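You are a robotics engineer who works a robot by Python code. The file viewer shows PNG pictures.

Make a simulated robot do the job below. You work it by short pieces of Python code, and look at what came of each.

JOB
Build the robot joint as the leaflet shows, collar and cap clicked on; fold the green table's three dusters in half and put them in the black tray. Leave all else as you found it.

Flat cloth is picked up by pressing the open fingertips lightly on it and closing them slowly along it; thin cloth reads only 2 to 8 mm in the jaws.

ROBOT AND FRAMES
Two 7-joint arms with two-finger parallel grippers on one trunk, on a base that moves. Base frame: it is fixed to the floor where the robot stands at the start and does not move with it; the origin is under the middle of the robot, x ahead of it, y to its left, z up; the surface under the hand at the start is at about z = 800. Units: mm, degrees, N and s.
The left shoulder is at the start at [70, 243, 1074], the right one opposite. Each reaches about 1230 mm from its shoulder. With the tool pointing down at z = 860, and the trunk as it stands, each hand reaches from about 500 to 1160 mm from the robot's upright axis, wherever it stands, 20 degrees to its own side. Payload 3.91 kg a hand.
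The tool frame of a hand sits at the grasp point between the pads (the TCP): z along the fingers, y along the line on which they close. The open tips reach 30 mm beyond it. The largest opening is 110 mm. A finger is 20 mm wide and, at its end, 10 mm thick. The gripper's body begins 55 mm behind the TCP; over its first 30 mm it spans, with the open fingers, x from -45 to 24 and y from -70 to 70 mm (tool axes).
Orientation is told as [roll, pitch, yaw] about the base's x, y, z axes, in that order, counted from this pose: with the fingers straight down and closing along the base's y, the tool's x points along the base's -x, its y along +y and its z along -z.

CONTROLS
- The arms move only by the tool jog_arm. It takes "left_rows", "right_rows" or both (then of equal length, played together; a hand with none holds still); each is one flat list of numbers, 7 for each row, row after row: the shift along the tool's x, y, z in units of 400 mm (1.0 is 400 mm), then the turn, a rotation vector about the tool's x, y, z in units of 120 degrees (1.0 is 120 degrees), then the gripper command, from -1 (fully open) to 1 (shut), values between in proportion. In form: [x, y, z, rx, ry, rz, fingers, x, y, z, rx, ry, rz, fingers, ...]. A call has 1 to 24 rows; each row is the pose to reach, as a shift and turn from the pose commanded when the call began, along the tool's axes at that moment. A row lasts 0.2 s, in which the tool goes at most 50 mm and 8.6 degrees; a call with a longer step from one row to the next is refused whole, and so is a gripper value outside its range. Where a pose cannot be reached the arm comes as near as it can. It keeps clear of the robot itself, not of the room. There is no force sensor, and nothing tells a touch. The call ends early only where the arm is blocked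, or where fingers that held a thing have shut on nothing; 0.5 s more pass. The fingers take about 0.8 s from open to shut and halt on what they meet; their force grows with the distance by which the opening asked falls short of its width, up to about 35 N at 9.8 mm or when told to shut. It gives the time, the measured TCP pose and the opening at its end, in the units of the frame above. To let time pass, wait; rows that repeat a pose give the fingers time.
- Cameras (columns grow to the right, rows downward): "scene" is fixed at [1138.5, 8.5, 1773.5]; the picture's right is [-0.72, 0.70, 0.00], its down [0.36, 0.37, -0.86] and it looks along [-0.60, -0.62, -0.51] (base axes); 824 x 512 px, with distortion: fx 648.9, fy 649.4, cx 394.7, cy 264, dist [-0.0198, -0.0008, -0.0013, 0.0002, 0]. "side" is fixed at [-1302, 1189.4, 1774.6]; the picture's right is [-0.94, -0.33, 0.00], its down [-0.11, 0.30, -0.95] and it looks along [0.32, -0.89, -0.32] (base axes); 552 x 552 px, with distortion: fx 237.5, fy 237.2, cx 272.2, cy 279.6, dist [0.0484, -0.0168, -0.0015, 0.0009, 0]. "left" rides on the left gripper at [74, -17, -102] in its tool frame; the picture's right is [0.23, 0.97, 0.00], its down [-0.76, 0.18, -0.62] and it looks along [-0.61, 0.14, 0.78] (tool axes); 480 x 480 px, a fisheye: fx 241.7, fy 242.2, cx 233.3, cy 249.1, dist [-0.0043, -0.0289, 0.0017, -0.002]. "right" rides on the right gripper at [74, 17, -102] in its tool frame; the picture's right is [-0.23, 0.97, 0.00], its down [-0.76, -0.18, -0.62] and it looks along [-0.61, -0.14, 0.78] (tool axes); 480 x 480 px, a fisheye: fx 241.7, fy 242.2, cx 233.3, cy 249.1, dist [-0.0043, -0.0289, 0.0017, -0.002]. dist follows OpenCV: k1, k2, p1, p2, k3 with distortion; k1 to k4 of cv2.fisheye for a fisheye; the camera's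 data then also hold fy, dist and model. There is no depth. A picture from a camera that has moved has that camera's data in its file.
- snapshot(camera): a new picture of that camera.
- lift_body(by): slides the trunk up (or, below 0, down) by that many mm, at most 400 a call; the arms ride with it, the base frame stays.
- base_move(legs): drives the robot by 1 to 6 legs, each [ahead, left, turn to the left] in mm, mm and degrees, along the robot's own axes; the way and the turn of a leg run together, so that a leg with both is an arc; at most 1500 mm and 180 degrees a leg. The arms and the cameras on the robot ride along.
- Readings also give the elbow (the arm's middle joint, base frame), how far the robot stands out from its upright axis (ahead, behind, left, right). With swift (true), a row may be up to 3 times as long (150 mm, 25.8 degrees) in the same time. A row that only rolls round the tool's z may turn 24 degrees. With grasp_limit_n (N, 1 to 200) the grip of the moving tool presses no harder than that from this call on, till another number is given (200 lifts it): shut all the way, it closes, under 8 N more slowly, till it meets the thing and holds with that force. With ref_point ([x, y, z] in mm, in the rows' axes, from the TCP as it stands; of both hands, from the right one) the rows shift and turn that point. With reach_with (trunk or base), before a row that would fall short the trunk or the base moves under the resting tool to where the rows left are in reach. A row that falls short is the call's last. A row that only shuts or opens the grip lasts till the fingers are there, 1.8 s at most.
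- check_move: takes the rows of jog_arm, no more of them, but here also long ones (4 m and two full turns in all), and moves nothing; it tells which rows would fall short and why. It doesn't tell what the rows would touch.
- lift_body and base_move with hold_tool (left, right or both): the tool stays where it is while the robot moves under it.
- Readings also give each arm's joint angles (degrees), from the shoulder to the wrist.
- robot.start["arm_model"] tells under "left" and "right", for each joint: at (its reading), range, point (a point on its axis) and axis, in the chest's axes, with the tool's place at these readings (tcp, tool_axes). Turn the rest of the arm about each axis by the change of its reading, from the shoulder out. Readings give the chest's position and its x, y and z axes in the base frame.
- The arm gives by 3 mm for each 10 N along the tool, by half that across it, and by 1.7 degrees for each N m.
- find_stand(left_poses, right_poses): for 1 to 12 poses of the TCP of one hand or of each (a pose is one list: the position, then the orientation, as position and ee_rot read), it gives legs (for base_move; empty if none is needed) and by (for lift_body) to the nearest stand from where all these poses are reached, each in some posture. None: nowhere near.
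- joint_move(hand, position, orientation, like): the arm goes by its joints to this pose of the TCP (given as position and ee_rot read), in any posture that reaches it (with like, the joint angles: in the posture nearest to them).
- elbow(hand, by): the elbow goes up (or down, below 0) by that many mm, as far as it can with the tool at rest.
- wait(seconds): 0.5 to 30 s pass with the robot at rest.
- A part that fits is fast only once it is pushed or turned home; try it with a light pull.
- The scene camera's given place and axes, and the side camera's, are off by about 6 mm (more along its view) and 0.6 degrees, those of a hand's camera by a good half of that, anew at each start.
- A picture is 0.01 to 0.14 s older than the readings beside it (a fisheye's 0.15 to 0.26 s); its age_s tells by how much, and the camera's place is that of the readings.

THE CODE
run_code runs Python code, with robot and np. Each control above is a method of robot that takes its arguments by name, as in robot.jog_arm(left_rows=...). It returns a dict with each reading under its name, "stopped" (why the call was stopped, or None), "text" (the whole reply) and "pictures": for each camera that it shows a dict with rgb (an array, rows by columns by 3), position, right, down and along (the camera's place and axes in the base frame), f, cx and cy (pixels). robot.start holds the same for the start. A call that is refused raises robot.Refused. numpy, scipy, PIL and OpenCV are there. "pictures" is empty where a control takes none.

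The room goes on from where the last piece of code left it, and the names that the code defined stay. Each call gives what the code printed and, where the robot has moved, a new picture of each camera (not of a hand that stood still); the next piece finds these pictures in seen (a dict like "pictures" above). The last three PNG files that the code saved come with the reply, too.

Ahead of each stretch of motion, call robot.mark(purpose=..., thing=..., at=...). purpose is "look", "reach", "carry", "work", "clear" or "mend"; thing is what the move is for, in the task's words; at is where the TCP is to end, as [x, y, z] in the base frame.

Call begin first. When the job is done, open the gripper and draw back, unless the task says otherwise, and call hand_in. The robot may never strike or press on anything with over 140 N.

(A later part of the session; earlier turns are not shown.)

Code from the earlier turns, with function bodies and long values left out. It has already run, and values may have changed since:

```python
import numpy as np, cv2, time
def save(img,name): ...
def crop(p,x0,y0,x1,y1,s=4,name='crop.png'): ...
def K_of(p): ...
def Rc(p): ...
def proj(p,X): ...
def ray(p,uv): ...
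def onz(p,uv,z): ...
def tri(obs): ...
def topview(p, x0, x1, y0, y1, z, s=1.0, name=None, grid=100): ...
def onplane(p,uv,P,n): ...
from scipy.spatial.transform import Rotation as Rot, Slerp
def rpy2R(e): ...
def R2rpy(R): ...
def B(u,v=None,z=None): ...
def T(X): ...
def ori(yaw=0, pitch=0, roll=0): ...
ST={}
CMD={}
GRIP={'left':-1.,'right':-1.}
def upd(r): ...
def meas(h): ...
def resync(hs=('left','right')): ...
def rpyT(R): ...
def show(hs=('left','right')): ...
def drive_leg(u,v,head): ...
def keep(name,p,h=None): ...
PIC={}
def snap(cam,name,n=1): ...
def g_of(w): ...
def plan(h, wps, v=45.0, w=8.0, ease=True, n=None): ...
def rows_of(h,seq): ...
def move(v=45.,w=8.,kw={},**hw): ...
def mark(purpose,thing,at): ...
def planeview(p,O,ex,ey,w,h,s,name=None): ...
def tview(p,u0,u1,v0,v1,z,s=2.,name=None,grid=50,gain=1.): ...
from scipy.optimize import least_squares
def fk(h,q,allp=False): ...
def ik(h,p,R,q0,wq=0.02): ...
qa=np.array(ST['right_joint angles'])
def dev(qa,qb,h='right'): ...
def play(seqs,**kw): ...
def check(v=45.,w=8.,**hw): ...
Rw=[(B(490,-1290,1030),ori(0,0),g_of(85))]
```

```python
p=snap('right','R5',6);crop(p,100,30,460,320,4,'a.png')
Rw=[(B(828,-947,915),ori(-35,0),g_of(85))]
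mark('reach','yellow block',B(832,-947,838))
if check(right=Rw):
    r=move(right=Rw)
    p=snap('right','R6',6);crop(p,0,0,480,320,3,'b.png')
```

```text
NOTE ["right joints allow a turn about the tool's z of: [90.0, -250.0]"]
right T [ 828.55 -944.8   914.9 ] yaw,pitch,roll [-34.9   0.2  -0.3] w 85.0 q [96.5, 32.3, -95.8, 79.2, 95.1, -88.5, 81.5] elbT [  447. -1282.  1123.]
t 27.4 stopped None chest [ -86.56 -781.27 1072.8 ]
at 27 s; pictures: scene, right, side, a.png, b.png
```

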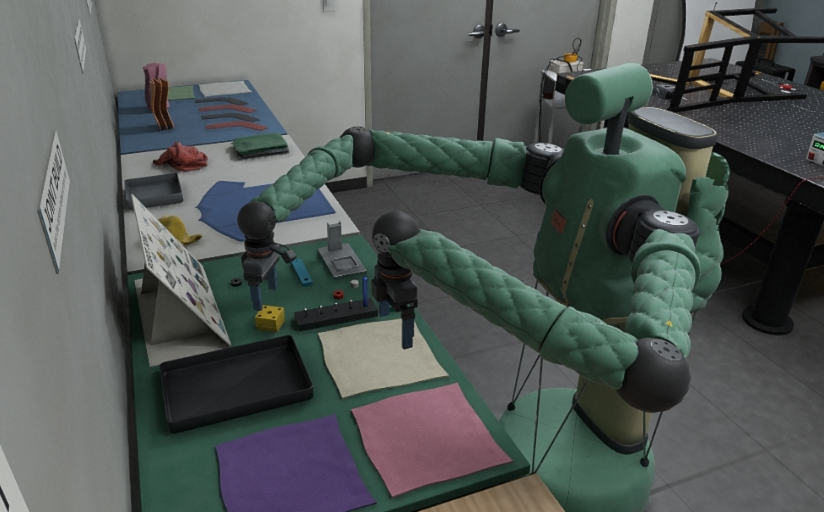

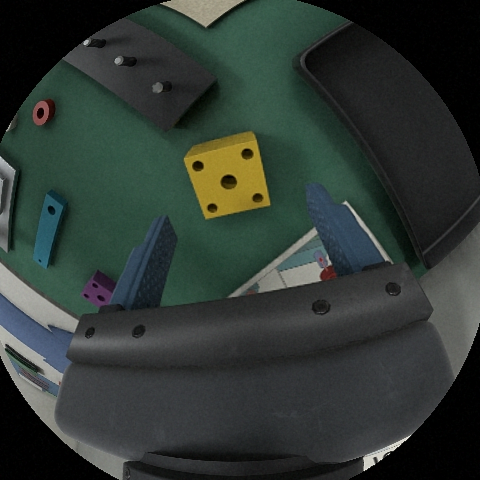

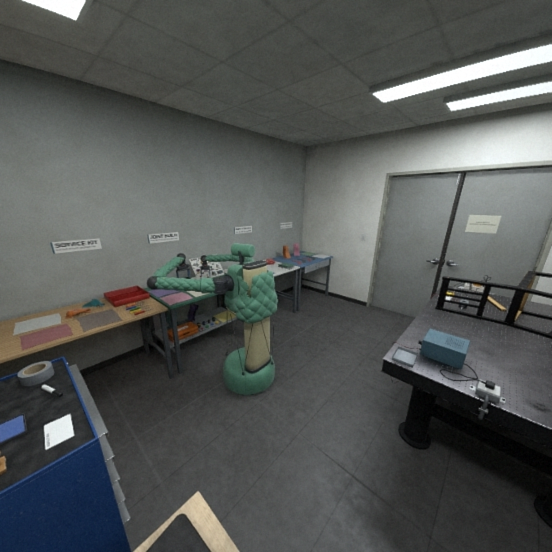

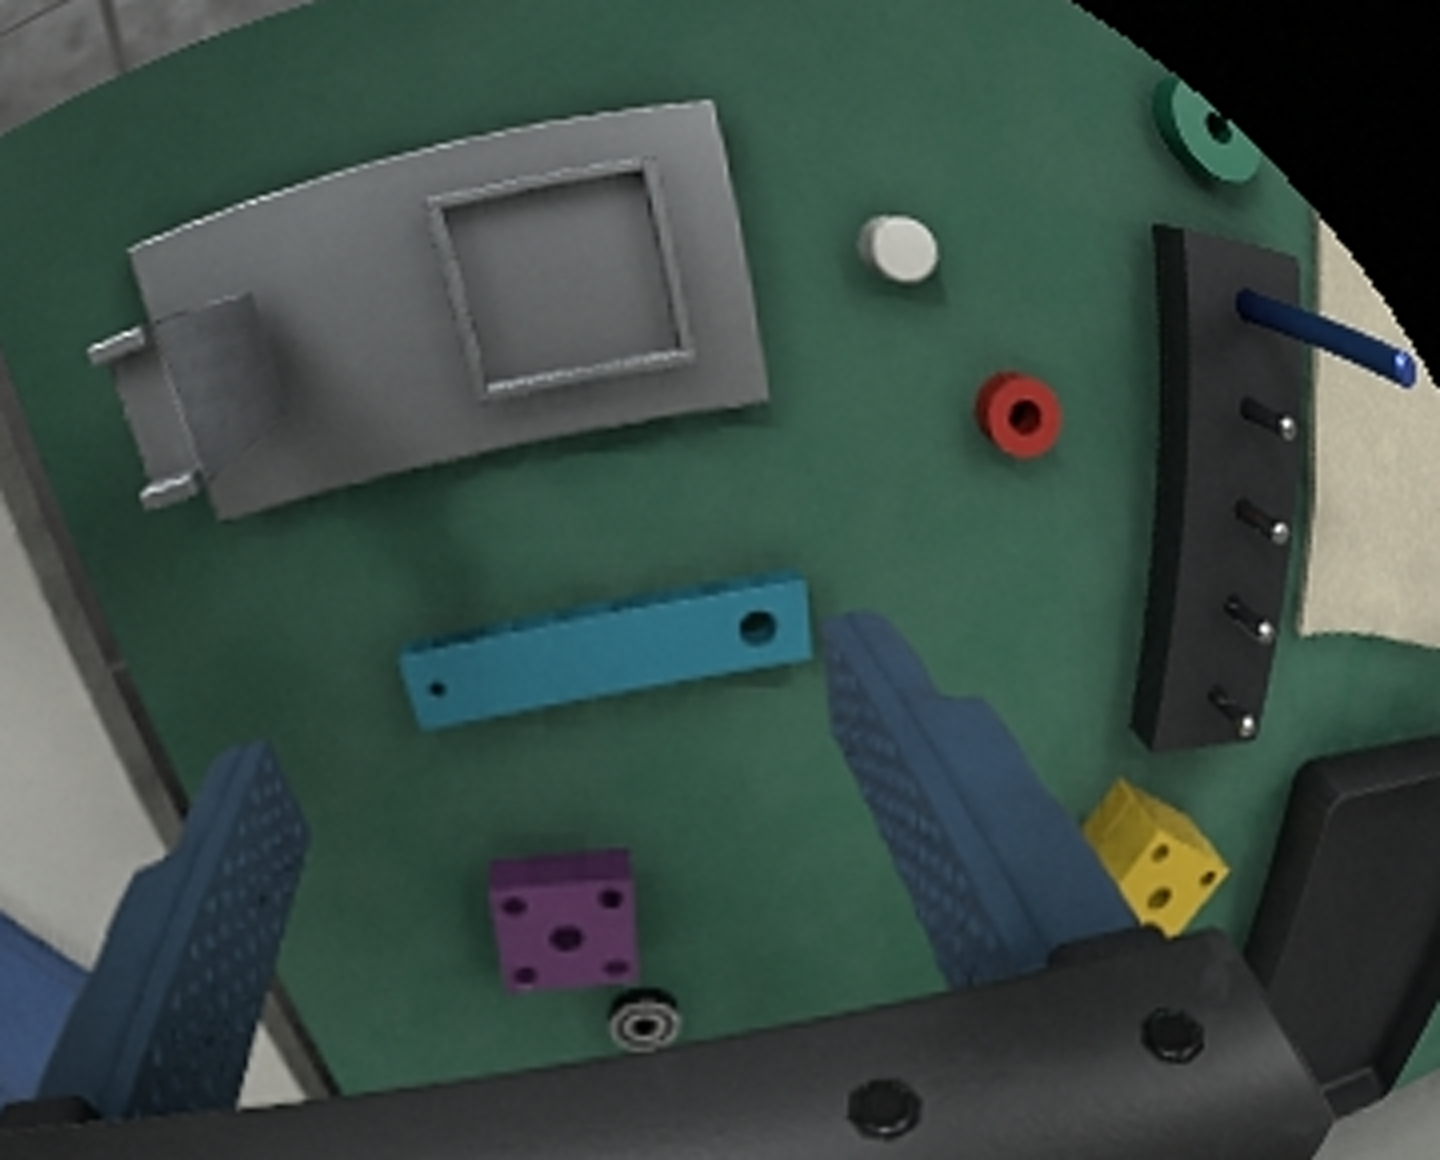

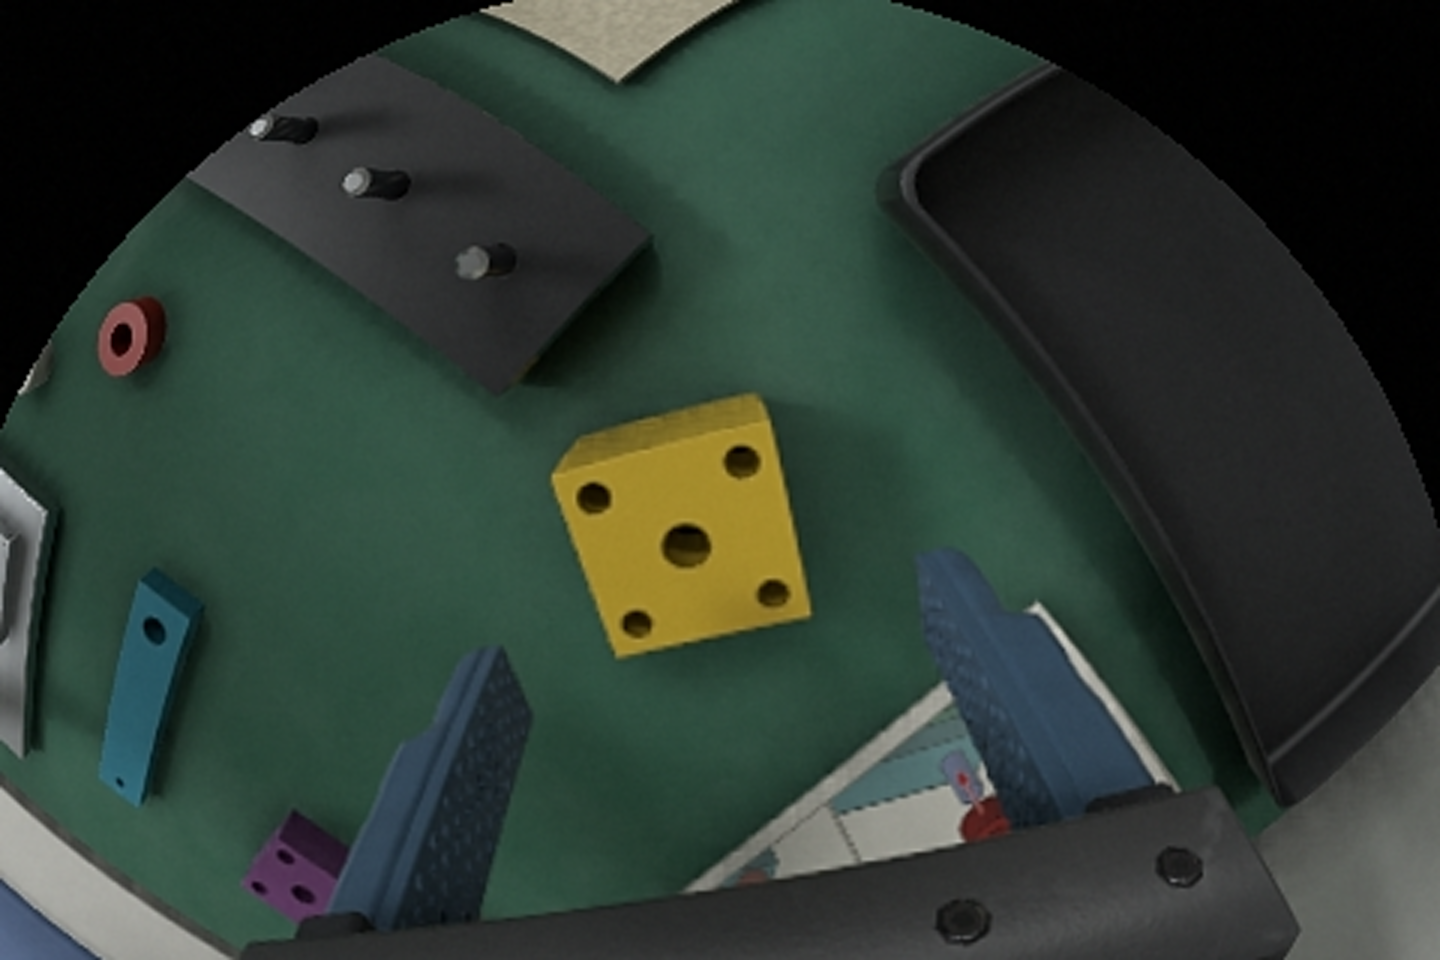

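```python
from scipy.ndimage import map_coordinates, gaussian_filter1d
CAL={'right':np.zeros(6),'left':np.zeros(6)}
def cor(p,cal=None,d=None):
    # corrected camera; cal = shift (tool axes, mm) and turn (camera axes, deg)
    if p.get('hand') is None: return p
    cal=CAL[p['hand']] if cal is None else cal
    q=dict(p);R=Rc(p)@Rot.from_rotvec(np.radians(cal[3:6])).as_matrix();pos=p['position']+p['tR']@cal[:3]
    if d is not None:
        D=Rot.from_rotvec(np.radians(d[3:])).as_matrix();R=D@R;pos=p['tp']+D@(pos-p['tp'])+d[:3]
    q['position']=pos;q['right'],q['down'],q['along']=R.T;q['hand']=None;return q
def C(n): return cor(PIC[n])
def samp(p,X):
    uv=proj(p,X);im=p['rgb'].astype(float)
    return np.stack([map_coordinates(im[...,c],[uv[...,1],uv[...,0]],order=1,mode='nearest') for c in range(3)],-1)
def circfit(p,c,r,win=2.,it=3,angs=None,fixr=False,pol=0):
    # c in table frame, horizontal circle
    c=np.array(c,float);a=np.radians(np.arange(0,360,6) if angs is None else angs)
    for k in range(it):
        rr=r+np.linspace(-win,win,41)
        X=c+np.stack([np.cos(a)[:,None]*rr,np.sin(a)[:,None]*rr,np.zeros((len(a),len(rr)))],-1)
        I=samp(p,B(X));dI=gaussian_filter1d(I,2.5,axis=1,order=1,mode='nearest')
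        G=np.linalg.norm(dI,axis=-1) if pol==0 else np.maximum(pol*dI.sum(-1),0)
        W=np.maximum(G-0.5*G.max(1,keepdims=True),0)+1e-9;re=(W*rr).sum(1)/W.sum(1)
        pts=c[:2]+np.c_[np.cos(a)*re,np.sin(a)*re]
        f=lambda x:np.linalg.norm(pts-x[:2],axis=1)-(r if fixr else x[2])
        s=least_squares(f,np.r_[c[:2],r],loss='soft_l1',f_scale=0.15);c[:2]=s.x[:2]
        if not fixr:r=s.x[2]
    return c,r,float(np.median(np.abs(s.fun)))
def px(X,Y,s,x0=0,y0=0): return ((X+.5)/s-.5+x0,(Y+.5)/s-.5+y0)
RAW={
'R2':dict(pc=px(509,675,2.5),p1=px(471,653,2.5),p2=px(536,649,2.5),p3=px(546,695,2.5),p4=px(484,699,2.5),lb=px(622,458,2.5),ls=px(406,508,2.5),col=px(815,299,2.5),cap=px(714,183,2.5),br=px(574,733,2.5)),
'R4':dict(yc=px(747,215,3),y1=px(675,154,3),y2=px(820,156,3),y3=px(812,276,3),y4=px(677,277,3),pc=px(196,600,3),p1=px(147,597,3),p2=px(186,552,3),p3=px(249,604,3),p4=px(205,643,3),lb=px(104,293,3),ls=px(13,491,3),br=px(347,637,3)),
'R5':dict(pc=px(566,938,4,100,30),p1=px(514,905,4,100,30),p2=px(611,899,4,100,30),p3=px(617,968,4,100,30),p4=px(525,975,4,100,30),lb=px(757,627,4,100,30),ls=px(437,688,4,100,30),col=px(1024,416,4,100,30),cap=px(903,250,4,100,30),br=px(644,1026,4,100,30),y2=px(1161,852,4,100,30),y3=px(1208,878,4,100,30),yc=px(1159,898,4,100,30)),
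'R6':dict(yc=px(686,545,3),y1=px(593,497,3),y2=px(741,461,3),y3=px(773,593,3),y4=px(636,624,3),lb=px(154,630,3),ls=px(119,782,3),col=px(121,340,3),p2=px(286,856,3),p1=px(258,887,3),pc=px(302,893,3)),
'R3':dict(br=(104,48)),
'R1':dict(col=(418.5,237),cap=(411.5,214.5)),
}
RAD=dict(pc=6,p1=4.5,p2=4.5,p3=4.5,p4=4.5,yc=6,y1=4.5,y2=4.5,y3=4.5,y4=4.5,lb=6,ls=2.7,col=6,cap=11,br=5.5)
PT={}
for n in RAD:
    o=[(PIC[k],v[n]) for k,v in RAW.items() if n in v];X,e=tri(o);PT[n]=T(X);print(n,T(X),e)
OBS={}
for k,v in RAW.items():
    for n,uv in v.items():
        c=T(onz(PIC[k],uv,PT[n][2]));c2,rr,e=circfit(PIC[k],c,RAD[n],win=2.,pol=-1 if n=='cap' else 1)
        OBS[k,n]=proj(PIC[k],B(c2));print(k,n,(OBS[k,n]-uv).round(2),round(rr,2),round(e,2),end=' | ')
    print()
```

```text
pc [  797.35 -1201.16   821.4 ] [0.93, 2.96, 2.6, 3.17]
p1 [  776.   -1217.82   821.33] [1.11, 2.78, 2.9, 3.36]
p2 [  781.08 -1179.72   821.54] [0.86, 3.25, 2.62, 3.62]
p3 [  815.13 -1182.87   824.79] [0.83, 1.92, 2.01]
p4 [  810.22 -1220.96   824.7 ] [1.17, 1.49, 1.99]
yc [ 821.36 -943.8   841.23] [2.08, 3.9, 3.2]
y1 [ 796.83 -951.12  837.63] [1.65, 1.65]
y2 [ 824.41 -919.58  809.32] [5.72, 2.57, 5.1]
y3 [ 832.4  -930.78  851.86] [14.54, 27.19, 13.74]
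y4 [ 828.89 -972.59  838.46] [1.79, 1.79]
lb [  681.88 -1110.41   812.67] [1.42, 2.61, 3.03, 4.02]
ls [  681.16 -1222.49   813.09] [0.99, 2.61, 2.91, 3.64]
col [  617.14 -1006.09   812.2 ] [0.97, 1.04, 6.09, 5.56]
cap [  556.14 -1041.76   812.6 ] [3.14, 1.73, 4.73]
br [  863.59 -1178.05   815.08] [0.29, 1.59, 2.1, 1.71]
R2 pc [-0.08 -0.12] 6.35 0.15 | R2 p1 [0.04 0.21] 4.48 0.18 | R2 p2 [-0.33 -0.43] 4.44 0.18 | R2 p3 [-0.21 -0.15] 4.41 0.19 | R2 p4 [0.35 0.07] 4.38 0.13 | R2 lb [-0.02  0.45] 6.32 0.14 | R2 ls [ 0.02 -0.23] 2.75 0.12 | R2 col [0.2  0.33] 6.28 0.09 | R2 cap [ 0.15 -0.5 ] 10.85 0.12 | R2 br [-0.16  0.27] 5.54 0.33 | 
R4 yc [0.18 0.09] 6.38 0.08 | R4 y1 [-0.01  0.05] 4.44 0.08 | R4 y2 [0.14 0.42] 5.09 0.09 | R4 y3 [0.02 0.27] 4.16 0.08 | R4 y4 [-0.05  0.15] 4.4 0.09 | R4 pc [0.08 0.18] 6.65 0.13 | R4 p1 [0.01 0.21] 4.74 0.2 | R4 p2 [0.06 0.02] 4.71 0.17 | R4 p3 [ 0.09 -0.02] 4.58 0.09 | R4 p4 [0.32 0.18] 4.58 0.13 | R4 lb [ 0.03 -0.14] 6.68 0.15 | R4 ls [-0.21  0.07] 2.98 0.21 | R4 br [0.29 0.41] 6.15 0.18 | 
R5 pc [-0.06  0.15] 6.57 0.27 | R5 p1 [0.04 0.14] 4.35 0.19 | R5 p2 [-0.15 -0.  ] 4.44 0.18 | R5 p3 [-0.26 -0.2 ] 4.4 0.14 | R5 p4 [0.07 0.06] 4.49 0.14 | R5 lb [0.14 0.31] 6.5 0.14 | R5 ls [0.07 0.25] 2.45 0.14 | R5 col [0.22 0.22] 6.2 0.17 | R5 cap [ 0.43 -0.4 ] 10.72 0.16 | R5 br [0.13 0.24] 5.44 0.25 | R5 y2 [-0.29  0.12] 4.71 0.17 | R5 y3 [-0.07 -0.04] 3.71 0.33 | R5 yc [-0.    0.08] 6.05 0.19 | 
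R6 yc [-0.03  0.37] 6.28 0.09 | R6 y1 [0.08 0.4 ] 4.41 0.07 | R6 y2 [0.16 0.29] 5.16 0.11 | R6 y3 [-0.07  0.17] 4.01 0.09 | R6 y4 [0.24 0.  ] 4.3 0.1 | R6 lb [-0.02  0.21] 6.39 0.13 | R6 ls [0.14 0.04] 2.57 0.32 | R6 col [-0.09 -0.32] 6.25 0.12 | R6 p2 [-0.26  0.29] 4.54 0.12 | R6 p1 [0.19 0.05] 4.28 0.12 | R6 pc [0.22 0.41] 6.45 0.13 | 
R3 br [-1.18  2.01] 6.54 0.1 | 
R1 col [-0.15 -0.17] 5.98 0.24 | R1 cap [-0.37  0.84] 10.72 0.27 |
at 27 s; pictures: none, as the robot has not moved
```

```python
RAW['R5']['y1']=RAW['R5'].pop('y2');RAW['R5']['y2']=RAW['R5'].pop('y3');OBS.pop(('R5','y3'))
for n in ('y1','y2','y3'):
    o=[(PIC[k],v[n]) for k,v in RAW.items() if n in v];X,e=tri(o);PT[n]=T(X)
    for k,v in RAW.items():
        if n in v:
            c2,rr,e=circfit(PIC[k],T(onz(PIC[k],v[n],PT[n][2])),RAD[n],pol=1);OBS[k,n]=proj(PIC[k],B(c2))
OBS[('R3','br')]=proj(PIC['R3'],B(circfit(PIC['R3'],T(onz(PIC['R3'],(103,49.5),815)),5.5,pol=1)[0]))
DP={}
def ba(hand='right',sp=0.5,sr=0.08,so=0.2,verbose=True,extra=None):
    ob={k:v for k,v in OBS.items() if PIC[k[0]]['hand']==hand}
    cnt={}
    for k,n in ob: cnt[n]=cnt.get(n,0)+1
    ob={k:v for k,v in ob.items() if cnt[k[1]]>1}
    pics=sorted({k for k,n in ob});pts=sorted({n for k,n in ob})
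    byp={k:[n for kk,n in ob if kk==k] for k in pics}
    def un(x): return x[:6],x[6:6+6*len(pics)].reshape(-1,6),x[6+6*len(pics):].reshape(-1,3)
    def f(x):
        cal,d,X=un(x);res=[]
        for i,k in enumerate(pics):
            q=cor(PIC[k],cal,d[i]);res.append(((proj(q,B(X[[pts.index(n) for n in byp[k]]]))-np.array([ob[k,n] for n in byp[k]]))/so).ravel())
        res+=[(d/np.array([sp]*3+[sr]*3)).ravel(),cal/np.array([3,3,3,.4,.4,.4])]
        if extra: res.append(extra(cal,dict(zip(pts,X))))
        return np.concatenate(res)
    x0=np.r_[CAL[hand],np.zeros(6*len(pics)),np.array([PT[n] for n in pts]).ravel()]
    s=least_squares(f,x0,loss='soft_l1',f_scale=2.);cal,d,X=un(s.x)
    cov=np.linalg.inv(s.jac.T@s.jac);CAL[hand]=cal
    for n,x in zip(pts,X): PT[n]=x
    for k,x in zip(pics,d): DP[k]=x
    print('cal',cal,'sd',np.sqrt(np.diag(cov))[:6],'rms px',np.sqrt(np.mean(s.fun[:2*len(ob)]**2))*so)
    if verbose:
        for k,x in zip(pics,d): print(k,x)
        for n in pts: print(n,PT[n],end='; ')
        print()
ba()
```

```text
cal [-0.47 -1.6   2.17 -0.37 -0.54  0.55] sd [1.94 1.58 1.42 0.24 0.12 0.15] rms px 0.05944293654358285
R1 [ 0.05 -0.2  -0.05 -0.02  0.   -0.04]
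R2 [ 0.56  0.64 -0.62  0.09 -0.    0.01]
R3 [-0.23 -0.01 -0.04  0.    0.02 -0.01]
R4 [ 0.96 -0.21 -0.12 -0.03 -0.05  0.24]
R5 [-0.61 -0.28  0.18 -0.    0.   -0.12]
R6 [-0.57  0.15  0.67 -0.06  0.08 -0.03]
br [  867.44 -1184.3    811.8 ]; cap [  560.35 -1046.19   813.22]; col [  620.33 -1009.72   811.92]; lb [  682.39 -1112.95   812.38]; ls [  679.83 -1224.65   813.14]; p1 [  774.64 -1221.73   821.4 ]; p2 [  779.84 -1184.2    821.19]; p3 [  817.33 -1189.06   821.47]; p4 [  812.23 -1226.77   821.79]; pc [  796.26 -1205.74   821.24]; y1 [ 796.99 -953.46  839.71]; y2 [ 818.76 -921.93  839.49]; y3 [ 850.32 -943.63  839.3 ]; y4 [ 828.44 -975.07  839.98]; yc [ 823.61 -948.49  839.71];
at 27 s; pictures: none, as the robot has not moved
```

```python
def toolpt(p,x): return p['tp']+np.asarray(x,float)@p['tR'].T
def overlay(p,q,segs,x0,y0,x1,y1,s,gain=1.6):
    im=cv2.resize(p['rgb'][y0:y1,x0:x1],None,fx=s,fy=s,interpolation=cv2.INTER_CUBIC)
    im=np.clip(255*(im/255.)**(1/gain),0,255).astype(np.uint8)
    for pts,col in segs:
        uv=(proj(q,pts)-[x0,y0]+.5)*s-.5
        cv2.polylines(im,[np.round(uv*16).astype(np.int32)],False,col,1,cv2.LINE_AA,4)
    return im
def line(a,b,n=12): return np.linspace(np.array(a,float),np.array(b,float),n)
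def fingersegs(p,w):
    out=[]
    for sg in(-1,1):
        y=sg*w/2
        out.append((toolpt(p,np.vstack([line([10,y,-40],[10,y,30]),line([10,y,30],[-10,y,30]),line([-10,y,30],[-10,y,-40])])),(255,255,0)))
        out.append((toolpt(p,np.vstack([line([10,y,30],[10,y+sg*10,30]),line([10,y+sg*10,30],[10,y+sg*10,0])])),(255,0,0)))
    return out
p=PIC['R6']
save(np.hstack([overlay(p,p,[],100,175,200,315,7),overlay(p,p,[],290,175,390,315,7)]),'a.png')
q=cor(p)
save(np.hstack([overlay(p,q,fingersegs(p,85),100,175,200,315,7),overlay(p,q,fingersegs(p,85),290,175,390,315,7)]),'b.png')
```

```text
at 27 s; pictures: a.png, b.png
```

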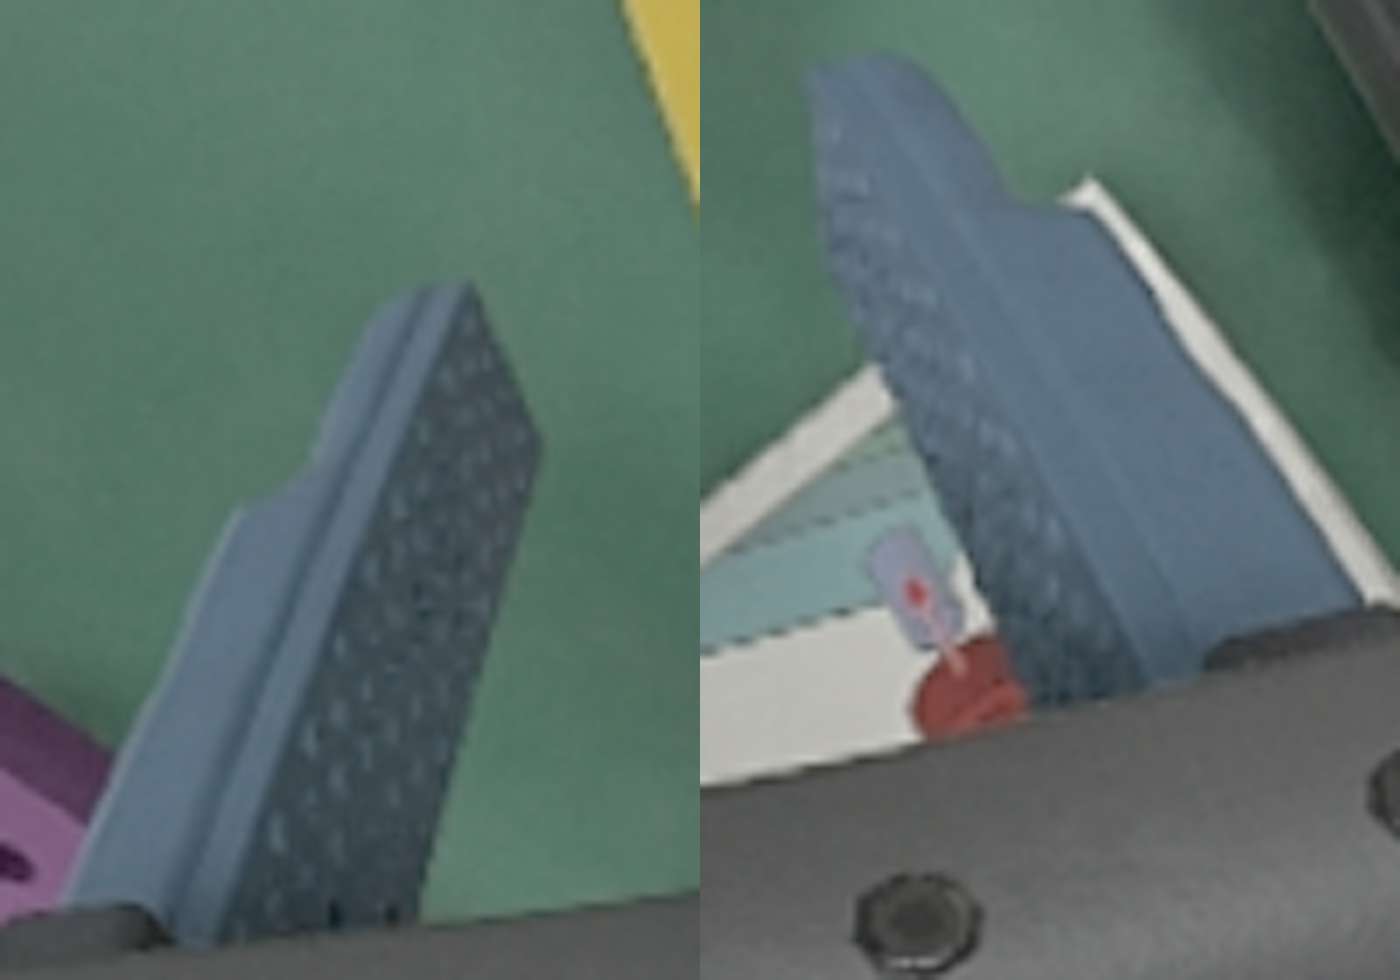

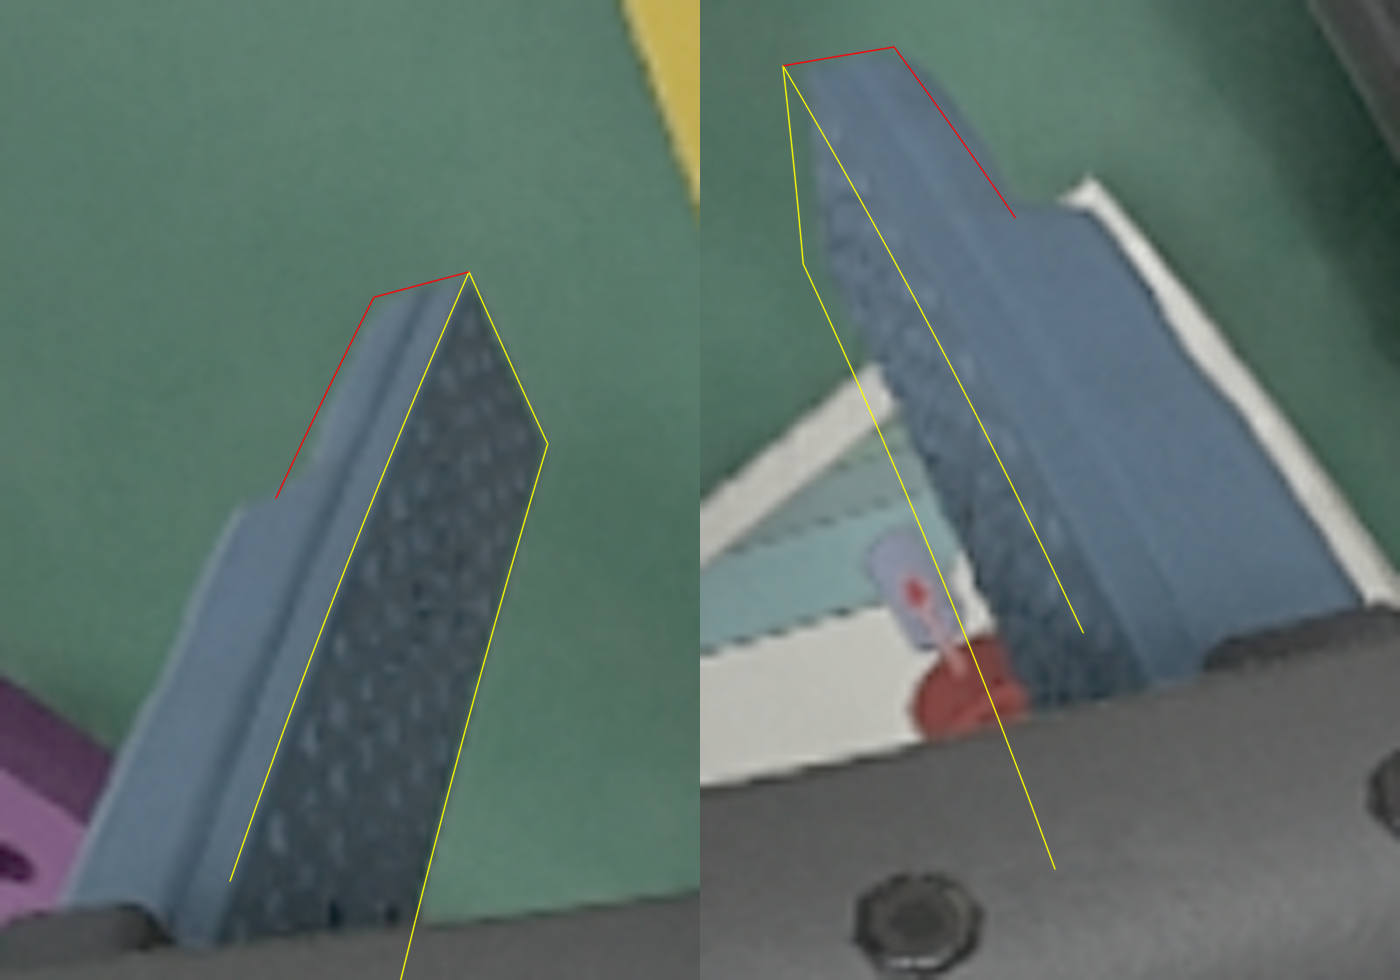

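```python
def edgepts(p,q,A,Bb,n=12,win=3.):
    X=line(A,Bb,n);d=(np.array(Bb,float)-A);d/=np.linalg.norm(d)
    uv=proj(q,X);t=proj(q,X+d*.5)-uv;t/=np.linalg.norm(t,axis=1)[:,None];nr=np.c_[-t[:,1],t[:,0]]
    s=np.linspace(-win,win,int(win*10)+1);im=p['rgb'].astype(float);I=0
    for k in(-1,0,1):
        P=uv[:,None]+nr[:,None]*s[None,:,None]+k*t[:,None]
        I=I+np.stack([map_coordinates(im[...,c],[P[...,1],P[...,0]],order=1) for c in range(3)],-1)/3
    G=np.linalg.norm(gaussian_filter1d(I,2,axis=1,order=1,mode='nearest'),axis=-1)
    W=np.maximum(G-.6*G.max(1,keepdims=True),0)+1e-9;e=(W*s).sum(1)/W.sum(1)
    return uv+nr*e[:,None],G.max(1),e
FE=[]  # (pic,w,sign,kind,uv)
def fline(kind,sg,w,hw=10,zt=30,dw=0):
    y=sg*(w/2+dw)
    return {'tip':([hw*.7,y,zt],[-hw*.7,y,zt]),'far':([-hw,y,zt-6],[-hw,y,-20]),'near':([hw,y,zt-6],[hw,y,-30])}[kind]
def fingeredges(k,w,off={-1:0,1:0},verbose=True):
    p=PIC[k];q=cor(p)
    for sg in(-1,1):
        for kind in('tip','far','near'):
            A,Bb=fline(kind,sg,w+2*off[sg],hw=10,zt=29.5)
            uv,G,e=edgepts(p,q,toolpt(p,A),toolpt(p,Bb),8,2.5)
            ok=G>.8
            if verbose: print(k,sg,kind,e.round(1),G.round(1).min())
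            for u in uv[ok]: FE.append((k,w,sg,kind,u))
for k,w in(('R2',110.2),('R5',85),('R6',85)): fingeredges(k,w,{-1:0,1:2.2})
```

```text
R2 -1 tip [0.1 0.2 0.4 0.5 0.2 0.2 0.2 0.2] 3.2
R2 -1 far [-0.3 -0.4 -0.4 -0.5 -0.4 -0.2 -0.4 -0.4] 4.2
R2 -1 near [ 0.7 -0.9  0.2  2.1 -0.3 -0.9 -1.1 -1.4] 0.4
R2 1 tip [1.  1.  1.2 1.1 1.4 1.1 1.5 1.3] 2.4
R2 1 far [1.2 1.1 1.4 1.1 1.3 1.  0.9 0.7] 1.8
R2 1 near [0.8 1.4 1.4 1.4 1.3 1.2 1.1 1.2] 1.8
R5 -1 tip [0.4 1.9 0.4 2.  0.3 0.4 0.1 0.2] 1.3
R5 -1 far [-0.1 -0.6 -0.7 -0.7 -0.8 -0.5 -0.2 -0.6] 3.0
R5 -1 near [-0.8 -0.8 -1.1 -1.2 -1.5 -1.4 -1.6 -1.5] 1.6
R5 1 tip [ 0.8  0.7 -0.2  0.9  0.9  0.9  1.   1. ] 1.5
R5 1 far [0.8 1.1 1.2 0.9 0.7 1.1 0.9 0.7] 2.7
R5 1 near [1.8 0.9 0.8 0.6 0.9 0.6 0.7 0.8] 1.2
R6 -1 tip [-0.3  0.   0.1 -0.3 -0.3 -0.2  0.1  0.1] 4.2
R6 -1 far [ 0.1 -0.1  0.2 -0.1 -0.1 -0.   0.1  0. ] 3.6
R6 -1 near [-0.1 -0.2 -0.2 -0.2 -0.4 -0.4 -0.6 -0.5] 4.3
R6 1 tip [ 0.3  0.4  0.6  0.5  0.6  0.6 -1.4  0.8] 1.8
R6 1 far [ 0.2 -0.5  0.3  0.5  0.1  0.3  0.2 -0. ] 1.3
R6 1 near [1.6 1.7 1.8 1.7 1.5 1.5 1.4 0.3] 0.7
at 27 s; pictures: none, as the robot has not moved
```

```python
def fres(cal,nu):
    res=[];cams={}
    for k,w,sg,kind,u in FE:
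        if k not in cams: cams[k]=cor(PIC[k],cal)
    for key in sorted({f[:4] for f in FE}):
        k,w,sg,kind=key;U=np.array([f[4] for f in FE if f[:4]==key]);q=cams[k];p=PIC[k]
        A,Bb=fline(kind,sg,w,*nu);n=np.cross(toolpt(p,A)-q['position'],toolpt(p,Bb)-q['position']);n/=np.linalg.norm(n)
        res.append(ray(q,U)@n*242/1.0)
    return np.concatenate(res)
def fextra(cal,X):
    nu=np.array([10,30,0.]);r0=fres(cal,nu);J=np.stack([(fres(cal,nu+e*.1)-r0)/.1 for e in np.eye(3)],1)
    sd=np.array([.4,.7,.4]);dn=-np.linalg.solve(J.T@J+np.diag(1/sd**2),J.T@r0);fextra.nu=nu+dn
    return np.r_[r0+J@dn,dn/sd]
ba(sp=0.6,sr=0.1,extra=fextra);print(fextra.nu,np.std(fres(CAL['right'],fextra.nu)))
```

```text
cal [-0.23 -2.86  2.05 -0.16 -0.41  0.66] sd [0.51 0.25 0.86 0.15 0.09 0.08] rms px 0.05572172345885467
R1 [ 0.03 -0.24 -0.1  -0.04  0.02 -0.05]
R2 [ 0.57  0.68 -0.64  0.1  -0.01  0.  ]
R3 [-0.28  0.17 -0.15  0.02  0.03 -0.02]
R4 [ 0.98 -0.31 -0.06 -0.05 -0.06  0.2 ]
R5 [-0.67 -0.31  0.16 -0.01  0.   -0.14]
R6 [-0.48  0.08  0.88 -0.07  0.12  0.  ]
br [  866.75 -1184.71   810.39]; cap [  559.28 -1046.34   813.32]; col [  619.36 -1009.82   811.88]; lb [  681.47 -1113.18   811.75]; ls [  678.93 -1225.08   811.95]; p1 [  773.83 -1222.17   820.11]; p2 [  779.02 -1184.58   820.06]; p3 [  816.57 -1189.47   820.2 ]; p4 [  811.49 -1227.23   820.36]; pc [  795.46 -1206.15   819.98]; y1 [ 796.1  -953.71  839.55]; y2 [ 817.9  -922.14  839.37]; y3 [ 849.49 -943.84  839.11]; y4 [ 827.58 -975.32  839.71]; yc [ 822.76 -948.72  839.49]; 
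[ 9.85 29.83  0.98] 0.45768899388736795
at 27 s; pictures: none, as the robot has not moved
```

```python
def CD(n): return cor(PIC[n],None,DP.get(n))
def row(*ims): 
    h=max(i.shape[0] for i in ims);return np.hstack([np.pad(i,((0,h-i.shape[0]),(0,6),(0,0))) for i in ims])
save(row(tview(CD('R6'),770,880,-1000,-895,839.5,6,grid=10),tview(CD('R4'),770,880,-1000,-895,839.5,6,grid=10)),'a.png')
save(row(tview(CD('R2'),500,610,-1205,-1095,816,6,grid=10),tview(CD('R5'),500,610,-1205,-1095,816,6,grid=10)),'b.png')
for n,o in dict(plate1=[('R2',px(570,94,2.5)),('R5',px(713,100,4,100,30)),('R1',(393.5,192.5))],plate2=[('R2',px(619,296,2.5)),('R5',px(768,400,4,100,30))],nest1=[('R2',px(524,135,2.5)),('R5',px(655,158,4,100,30))],nest2=[('R2',px(557,272,2.5)),('R5',px(694,358,4,100,30))],nest3=[('R2',px(418,309,2.5)),('R5',px(483,402,4,100,30))],nest4=[('R2',px(372,182,2.5)),('R5',px(427,199,4,100,30))],beige=[('R2',px(1039,458,2.5)),('R5',px(1301,634,4,100,30)),('R6',px(617,82,3))]).items():
    X,e=tri([(CD(k),uv) for k,uv in o]);print(n,T(X),e)
```

```text
plate1 [  505.79 -1095.16   809.89] [0.38, 0.95, 1.13]
plate2 [  604.44 -1097.42   808.53] [0.09, 0.09]
nest1 [  522.28 -1117.34   819.86] [0.26, 0.26]
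nest2 [  585.66 -1119.74   820.72] [0.67, 0.67]
nest3 [  585.44 -1183.1    814.4 ] [0.51, 0.51]
nest4 [  520.32 -1182.23   820.82] [0.66, 0.66]
beige [ 722.02 -861.73  806.05] [0.28, 0.22, 0.4]
at 27 s; pictures: a.png, b.png
```

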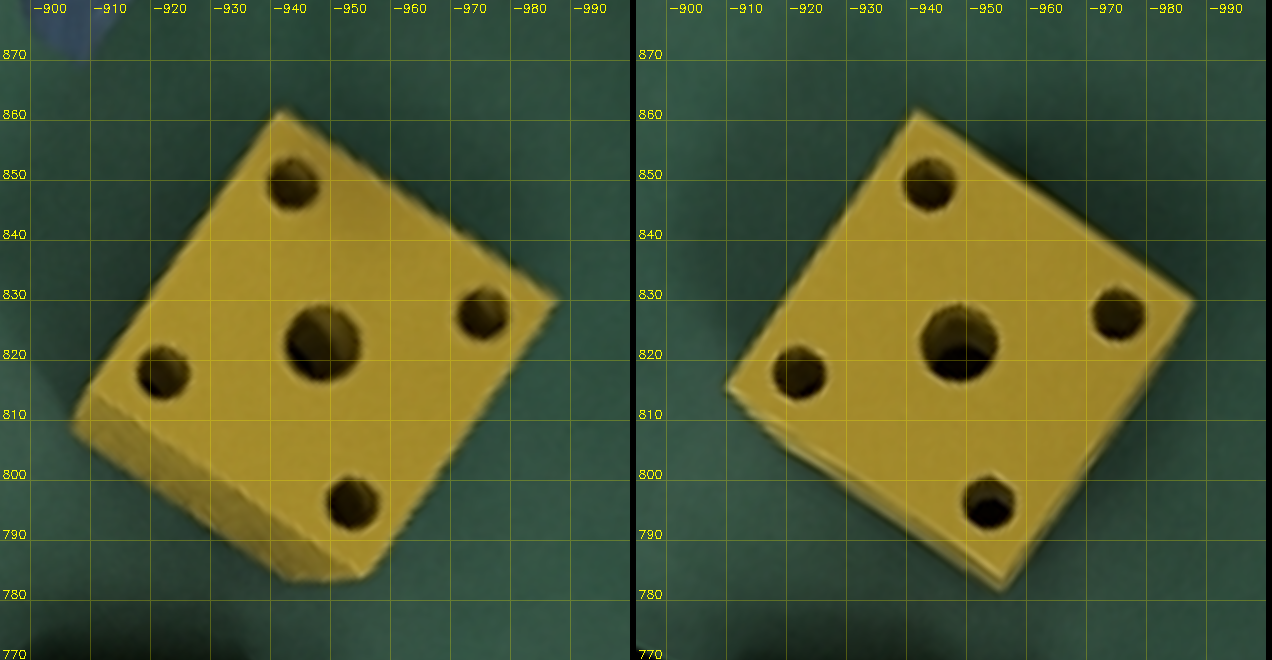

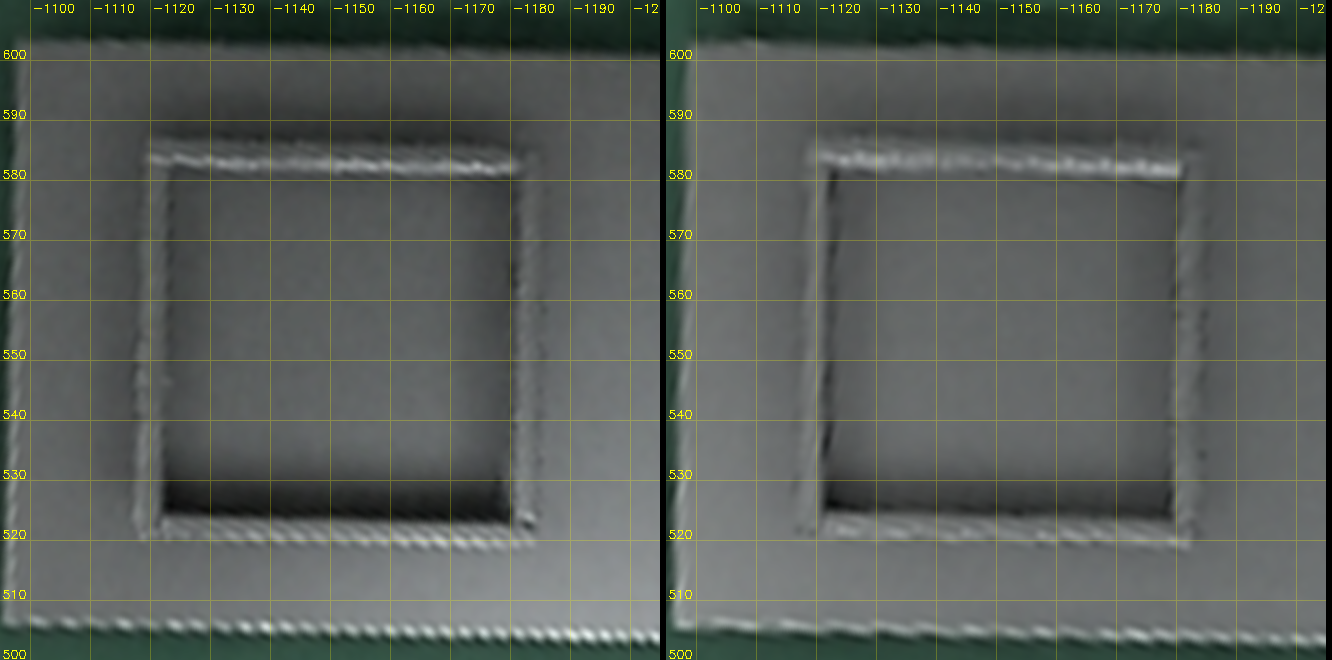

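```python
_play=play
def play(seqs,**kw):
    N=max(len(s) for s in seqs.values())
    seqs={h:s+[s[-1]]*(N-len(s)) for h,s in seqs.items()}
    for i in range(0,N,24):
        part={h:s[i:i+24] for h,s in seqs.items()}
        r=upd(robot.jog_arm(**{h+'_rows':rows_of(h,s) for h,s in part.items()},**kw))
        for h,s in part.items(): CMD[h]=(s[-1][0],s[-1][1]);GRIP[h]=s[-1][2]
        extra=[l for l in r['text'].split('\n') if not l.startswith(('t:','left_','right_','trunk travel','robot x','stands out','chest')) and 'joints allow' not in l]
        if extra: print('NOTE',extra)
        if r['stopped'] or 'out of reach' in r['text']:
            print('STOPPED',r['stopped']);resync(list(seqs));r['bad']=True;return r
    return r
def grip(h,g,n=1,**kw):
    r=play({h:[(CMD[h][0],CMD[h][1],g)]*n},**kw);show([h]);return r
resync(['right'])
mark('reach','yellow block',B(822.8,-948.7,848))
r=move(right=[(B(822.8,-948.7,885),ori(-34.5),g_of(76)),(B(822.8,-948.7,848),None,None,25)])
p=snap('right','R7',4)
r=grip('right',1.)
p=snap('right','R8',4)
save(row(tview(C('R7'),770,880,-1000,-895,839.5,6,grid=10),tview(C('R8'),770,880,-1000,-895,839.5,6,grid=10)),'a.png')
```

```text
right T [ 823.07 -950.21  848.5 ] yaw,pitch,roll [-34.5  -0.1   0.2] w 75.6 q [93.1, 33.2, -97.5, 80.3, 93.2, -84.1, 81.4] elbT [  444. -1289.  1092.]
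t 29.6 stopped None chest [ -86.86 -781.61 1070.6 ]
right T [ 823.25 -950.14  848.  ] yaw,pitch,roll [-34.4  -0.1   0.1] w 55.8 q [93.1, 33.1, -97.4, 80.2, 93.2, -84.2, 81.3] elbT [  445. -1289.  1092.]
t 30.7 stopped None chest [ -86.54 -781.59 1070.6 ]
at 31 s; pictures: scene, right, side, a.png
```

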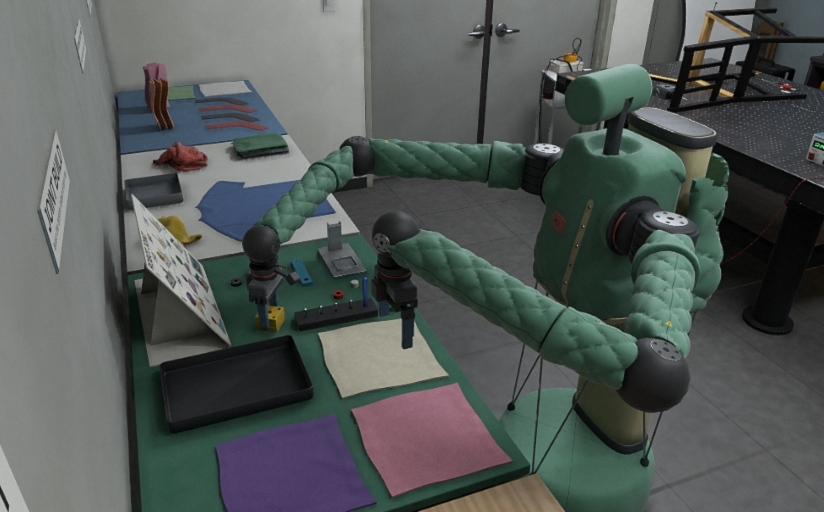

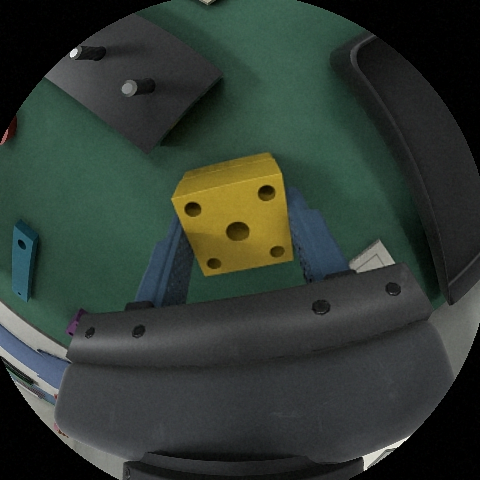

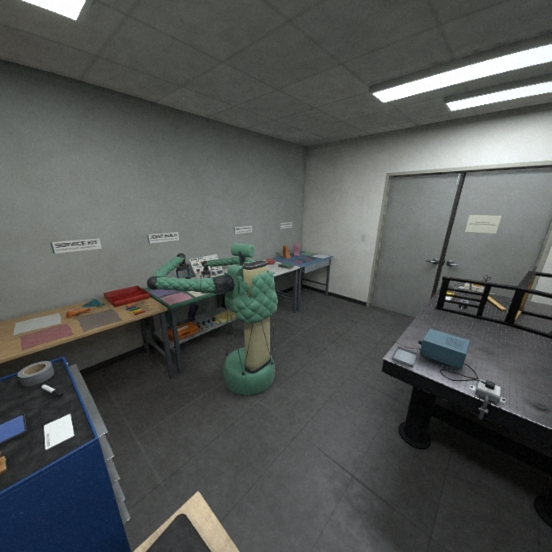

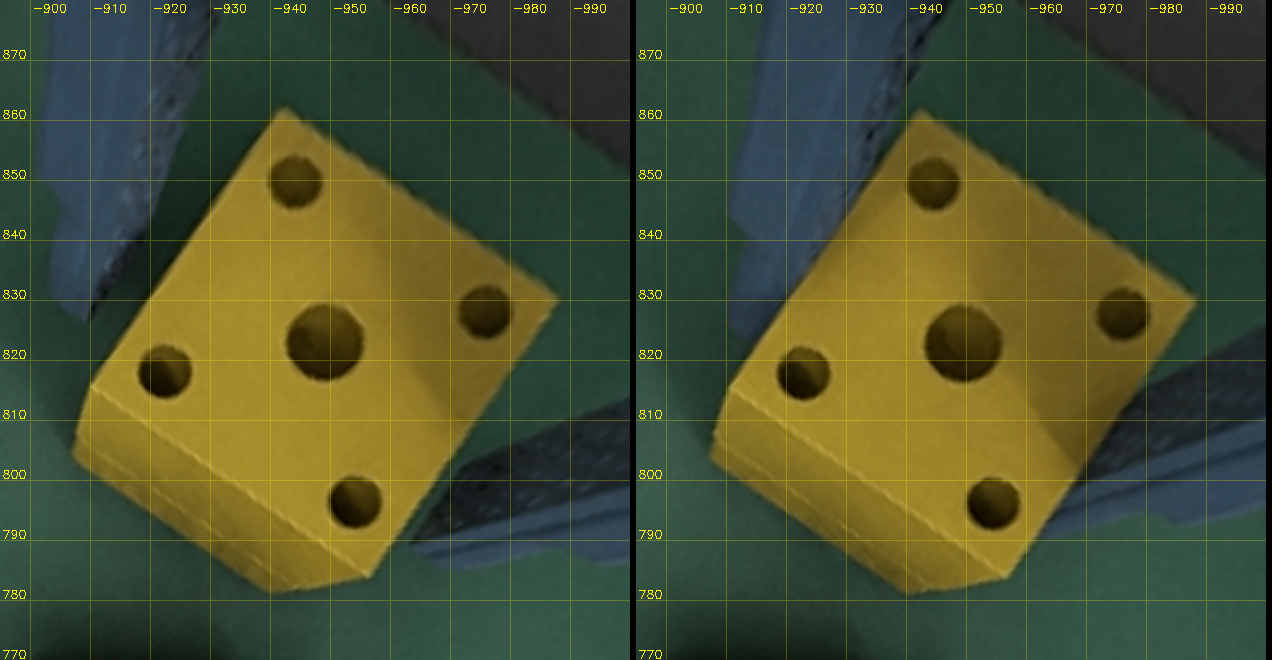

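```python
def addobs(k,names,win=2.):
    for n in names:
        q=C(k);c,rr,e=circfit(q,PT[n],RAD[n],win=win,pol=-1 if n=='cap' else 1)
        print(k,n,(c-PT[n])[:2].round(2),round(rr,2),round(e,2),end=' | ')
        if e<.3 and abs(rr-RAD[n])<1: OBS[k,n]=proj(q,B(c))
    print()
RAD.update(yc=6.35,pc=6.4,lb=6.4,col=6.25,y1=4.4,y2=4.4,y3=4.4,y4=4.4,p1=4.4,p2=4.4,p3=4.4,p4=4.4,cap=10.8)
addobs('R7',['yc','y1','y2','y3','y4','lb','ls'])
mark('carry','yellow block',B(552.5,-1150.7,856))
Rw=[(B(815,-955,885),None,None),(B(780,-990,905),ori(-27),None),(B(615,-1150,900),ori(-1.3),None)]
if check(right=Rw):
    r=move(right=Rw)
    p=snap('right','R9',6)
    addobs('R9',['col','cap'])
    save(row(tview(C('R9'),500,610,-1205,-1095,818,8,grid=10)),'a.png')
```

```text
R7 yc [ 0.26 -0.4 ] 6.38 0.06 | R7 y1 [ 0.25 -0.38] 4.4 0.04 | R7 y2 [ 0.27 -0.34] 4.44 0.04 | R7 y3 [ 0.47 -0.44] 4.44 0.07 | R7 y4 [ 0.35 -0.37] 4.43 0.08 | R7 lb [ 0.05 -0.3 ] 6.44 0.19 | R7 ls [0.29 0.03] 2.84 0.15 | 
right T [  614.1  -1151.55   899.2 ] yaw,pitch,roll [-1.6  0.2  0.2] w 55.8 q [97.3, 64.1, -96.4, 112.0, 92.5, -88.4, 49.3] elbT [  240. -1495.  1104.]
t 33.6 stopped None chest [ -88.33 -783.59 1073.3 ]
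R9 col [0.94 2.45] 6.32 0.08 | R9 cap [0.88 2.12] 10.66 0.07 |
at 34 s; pictures: scene, right, side, a.png
```

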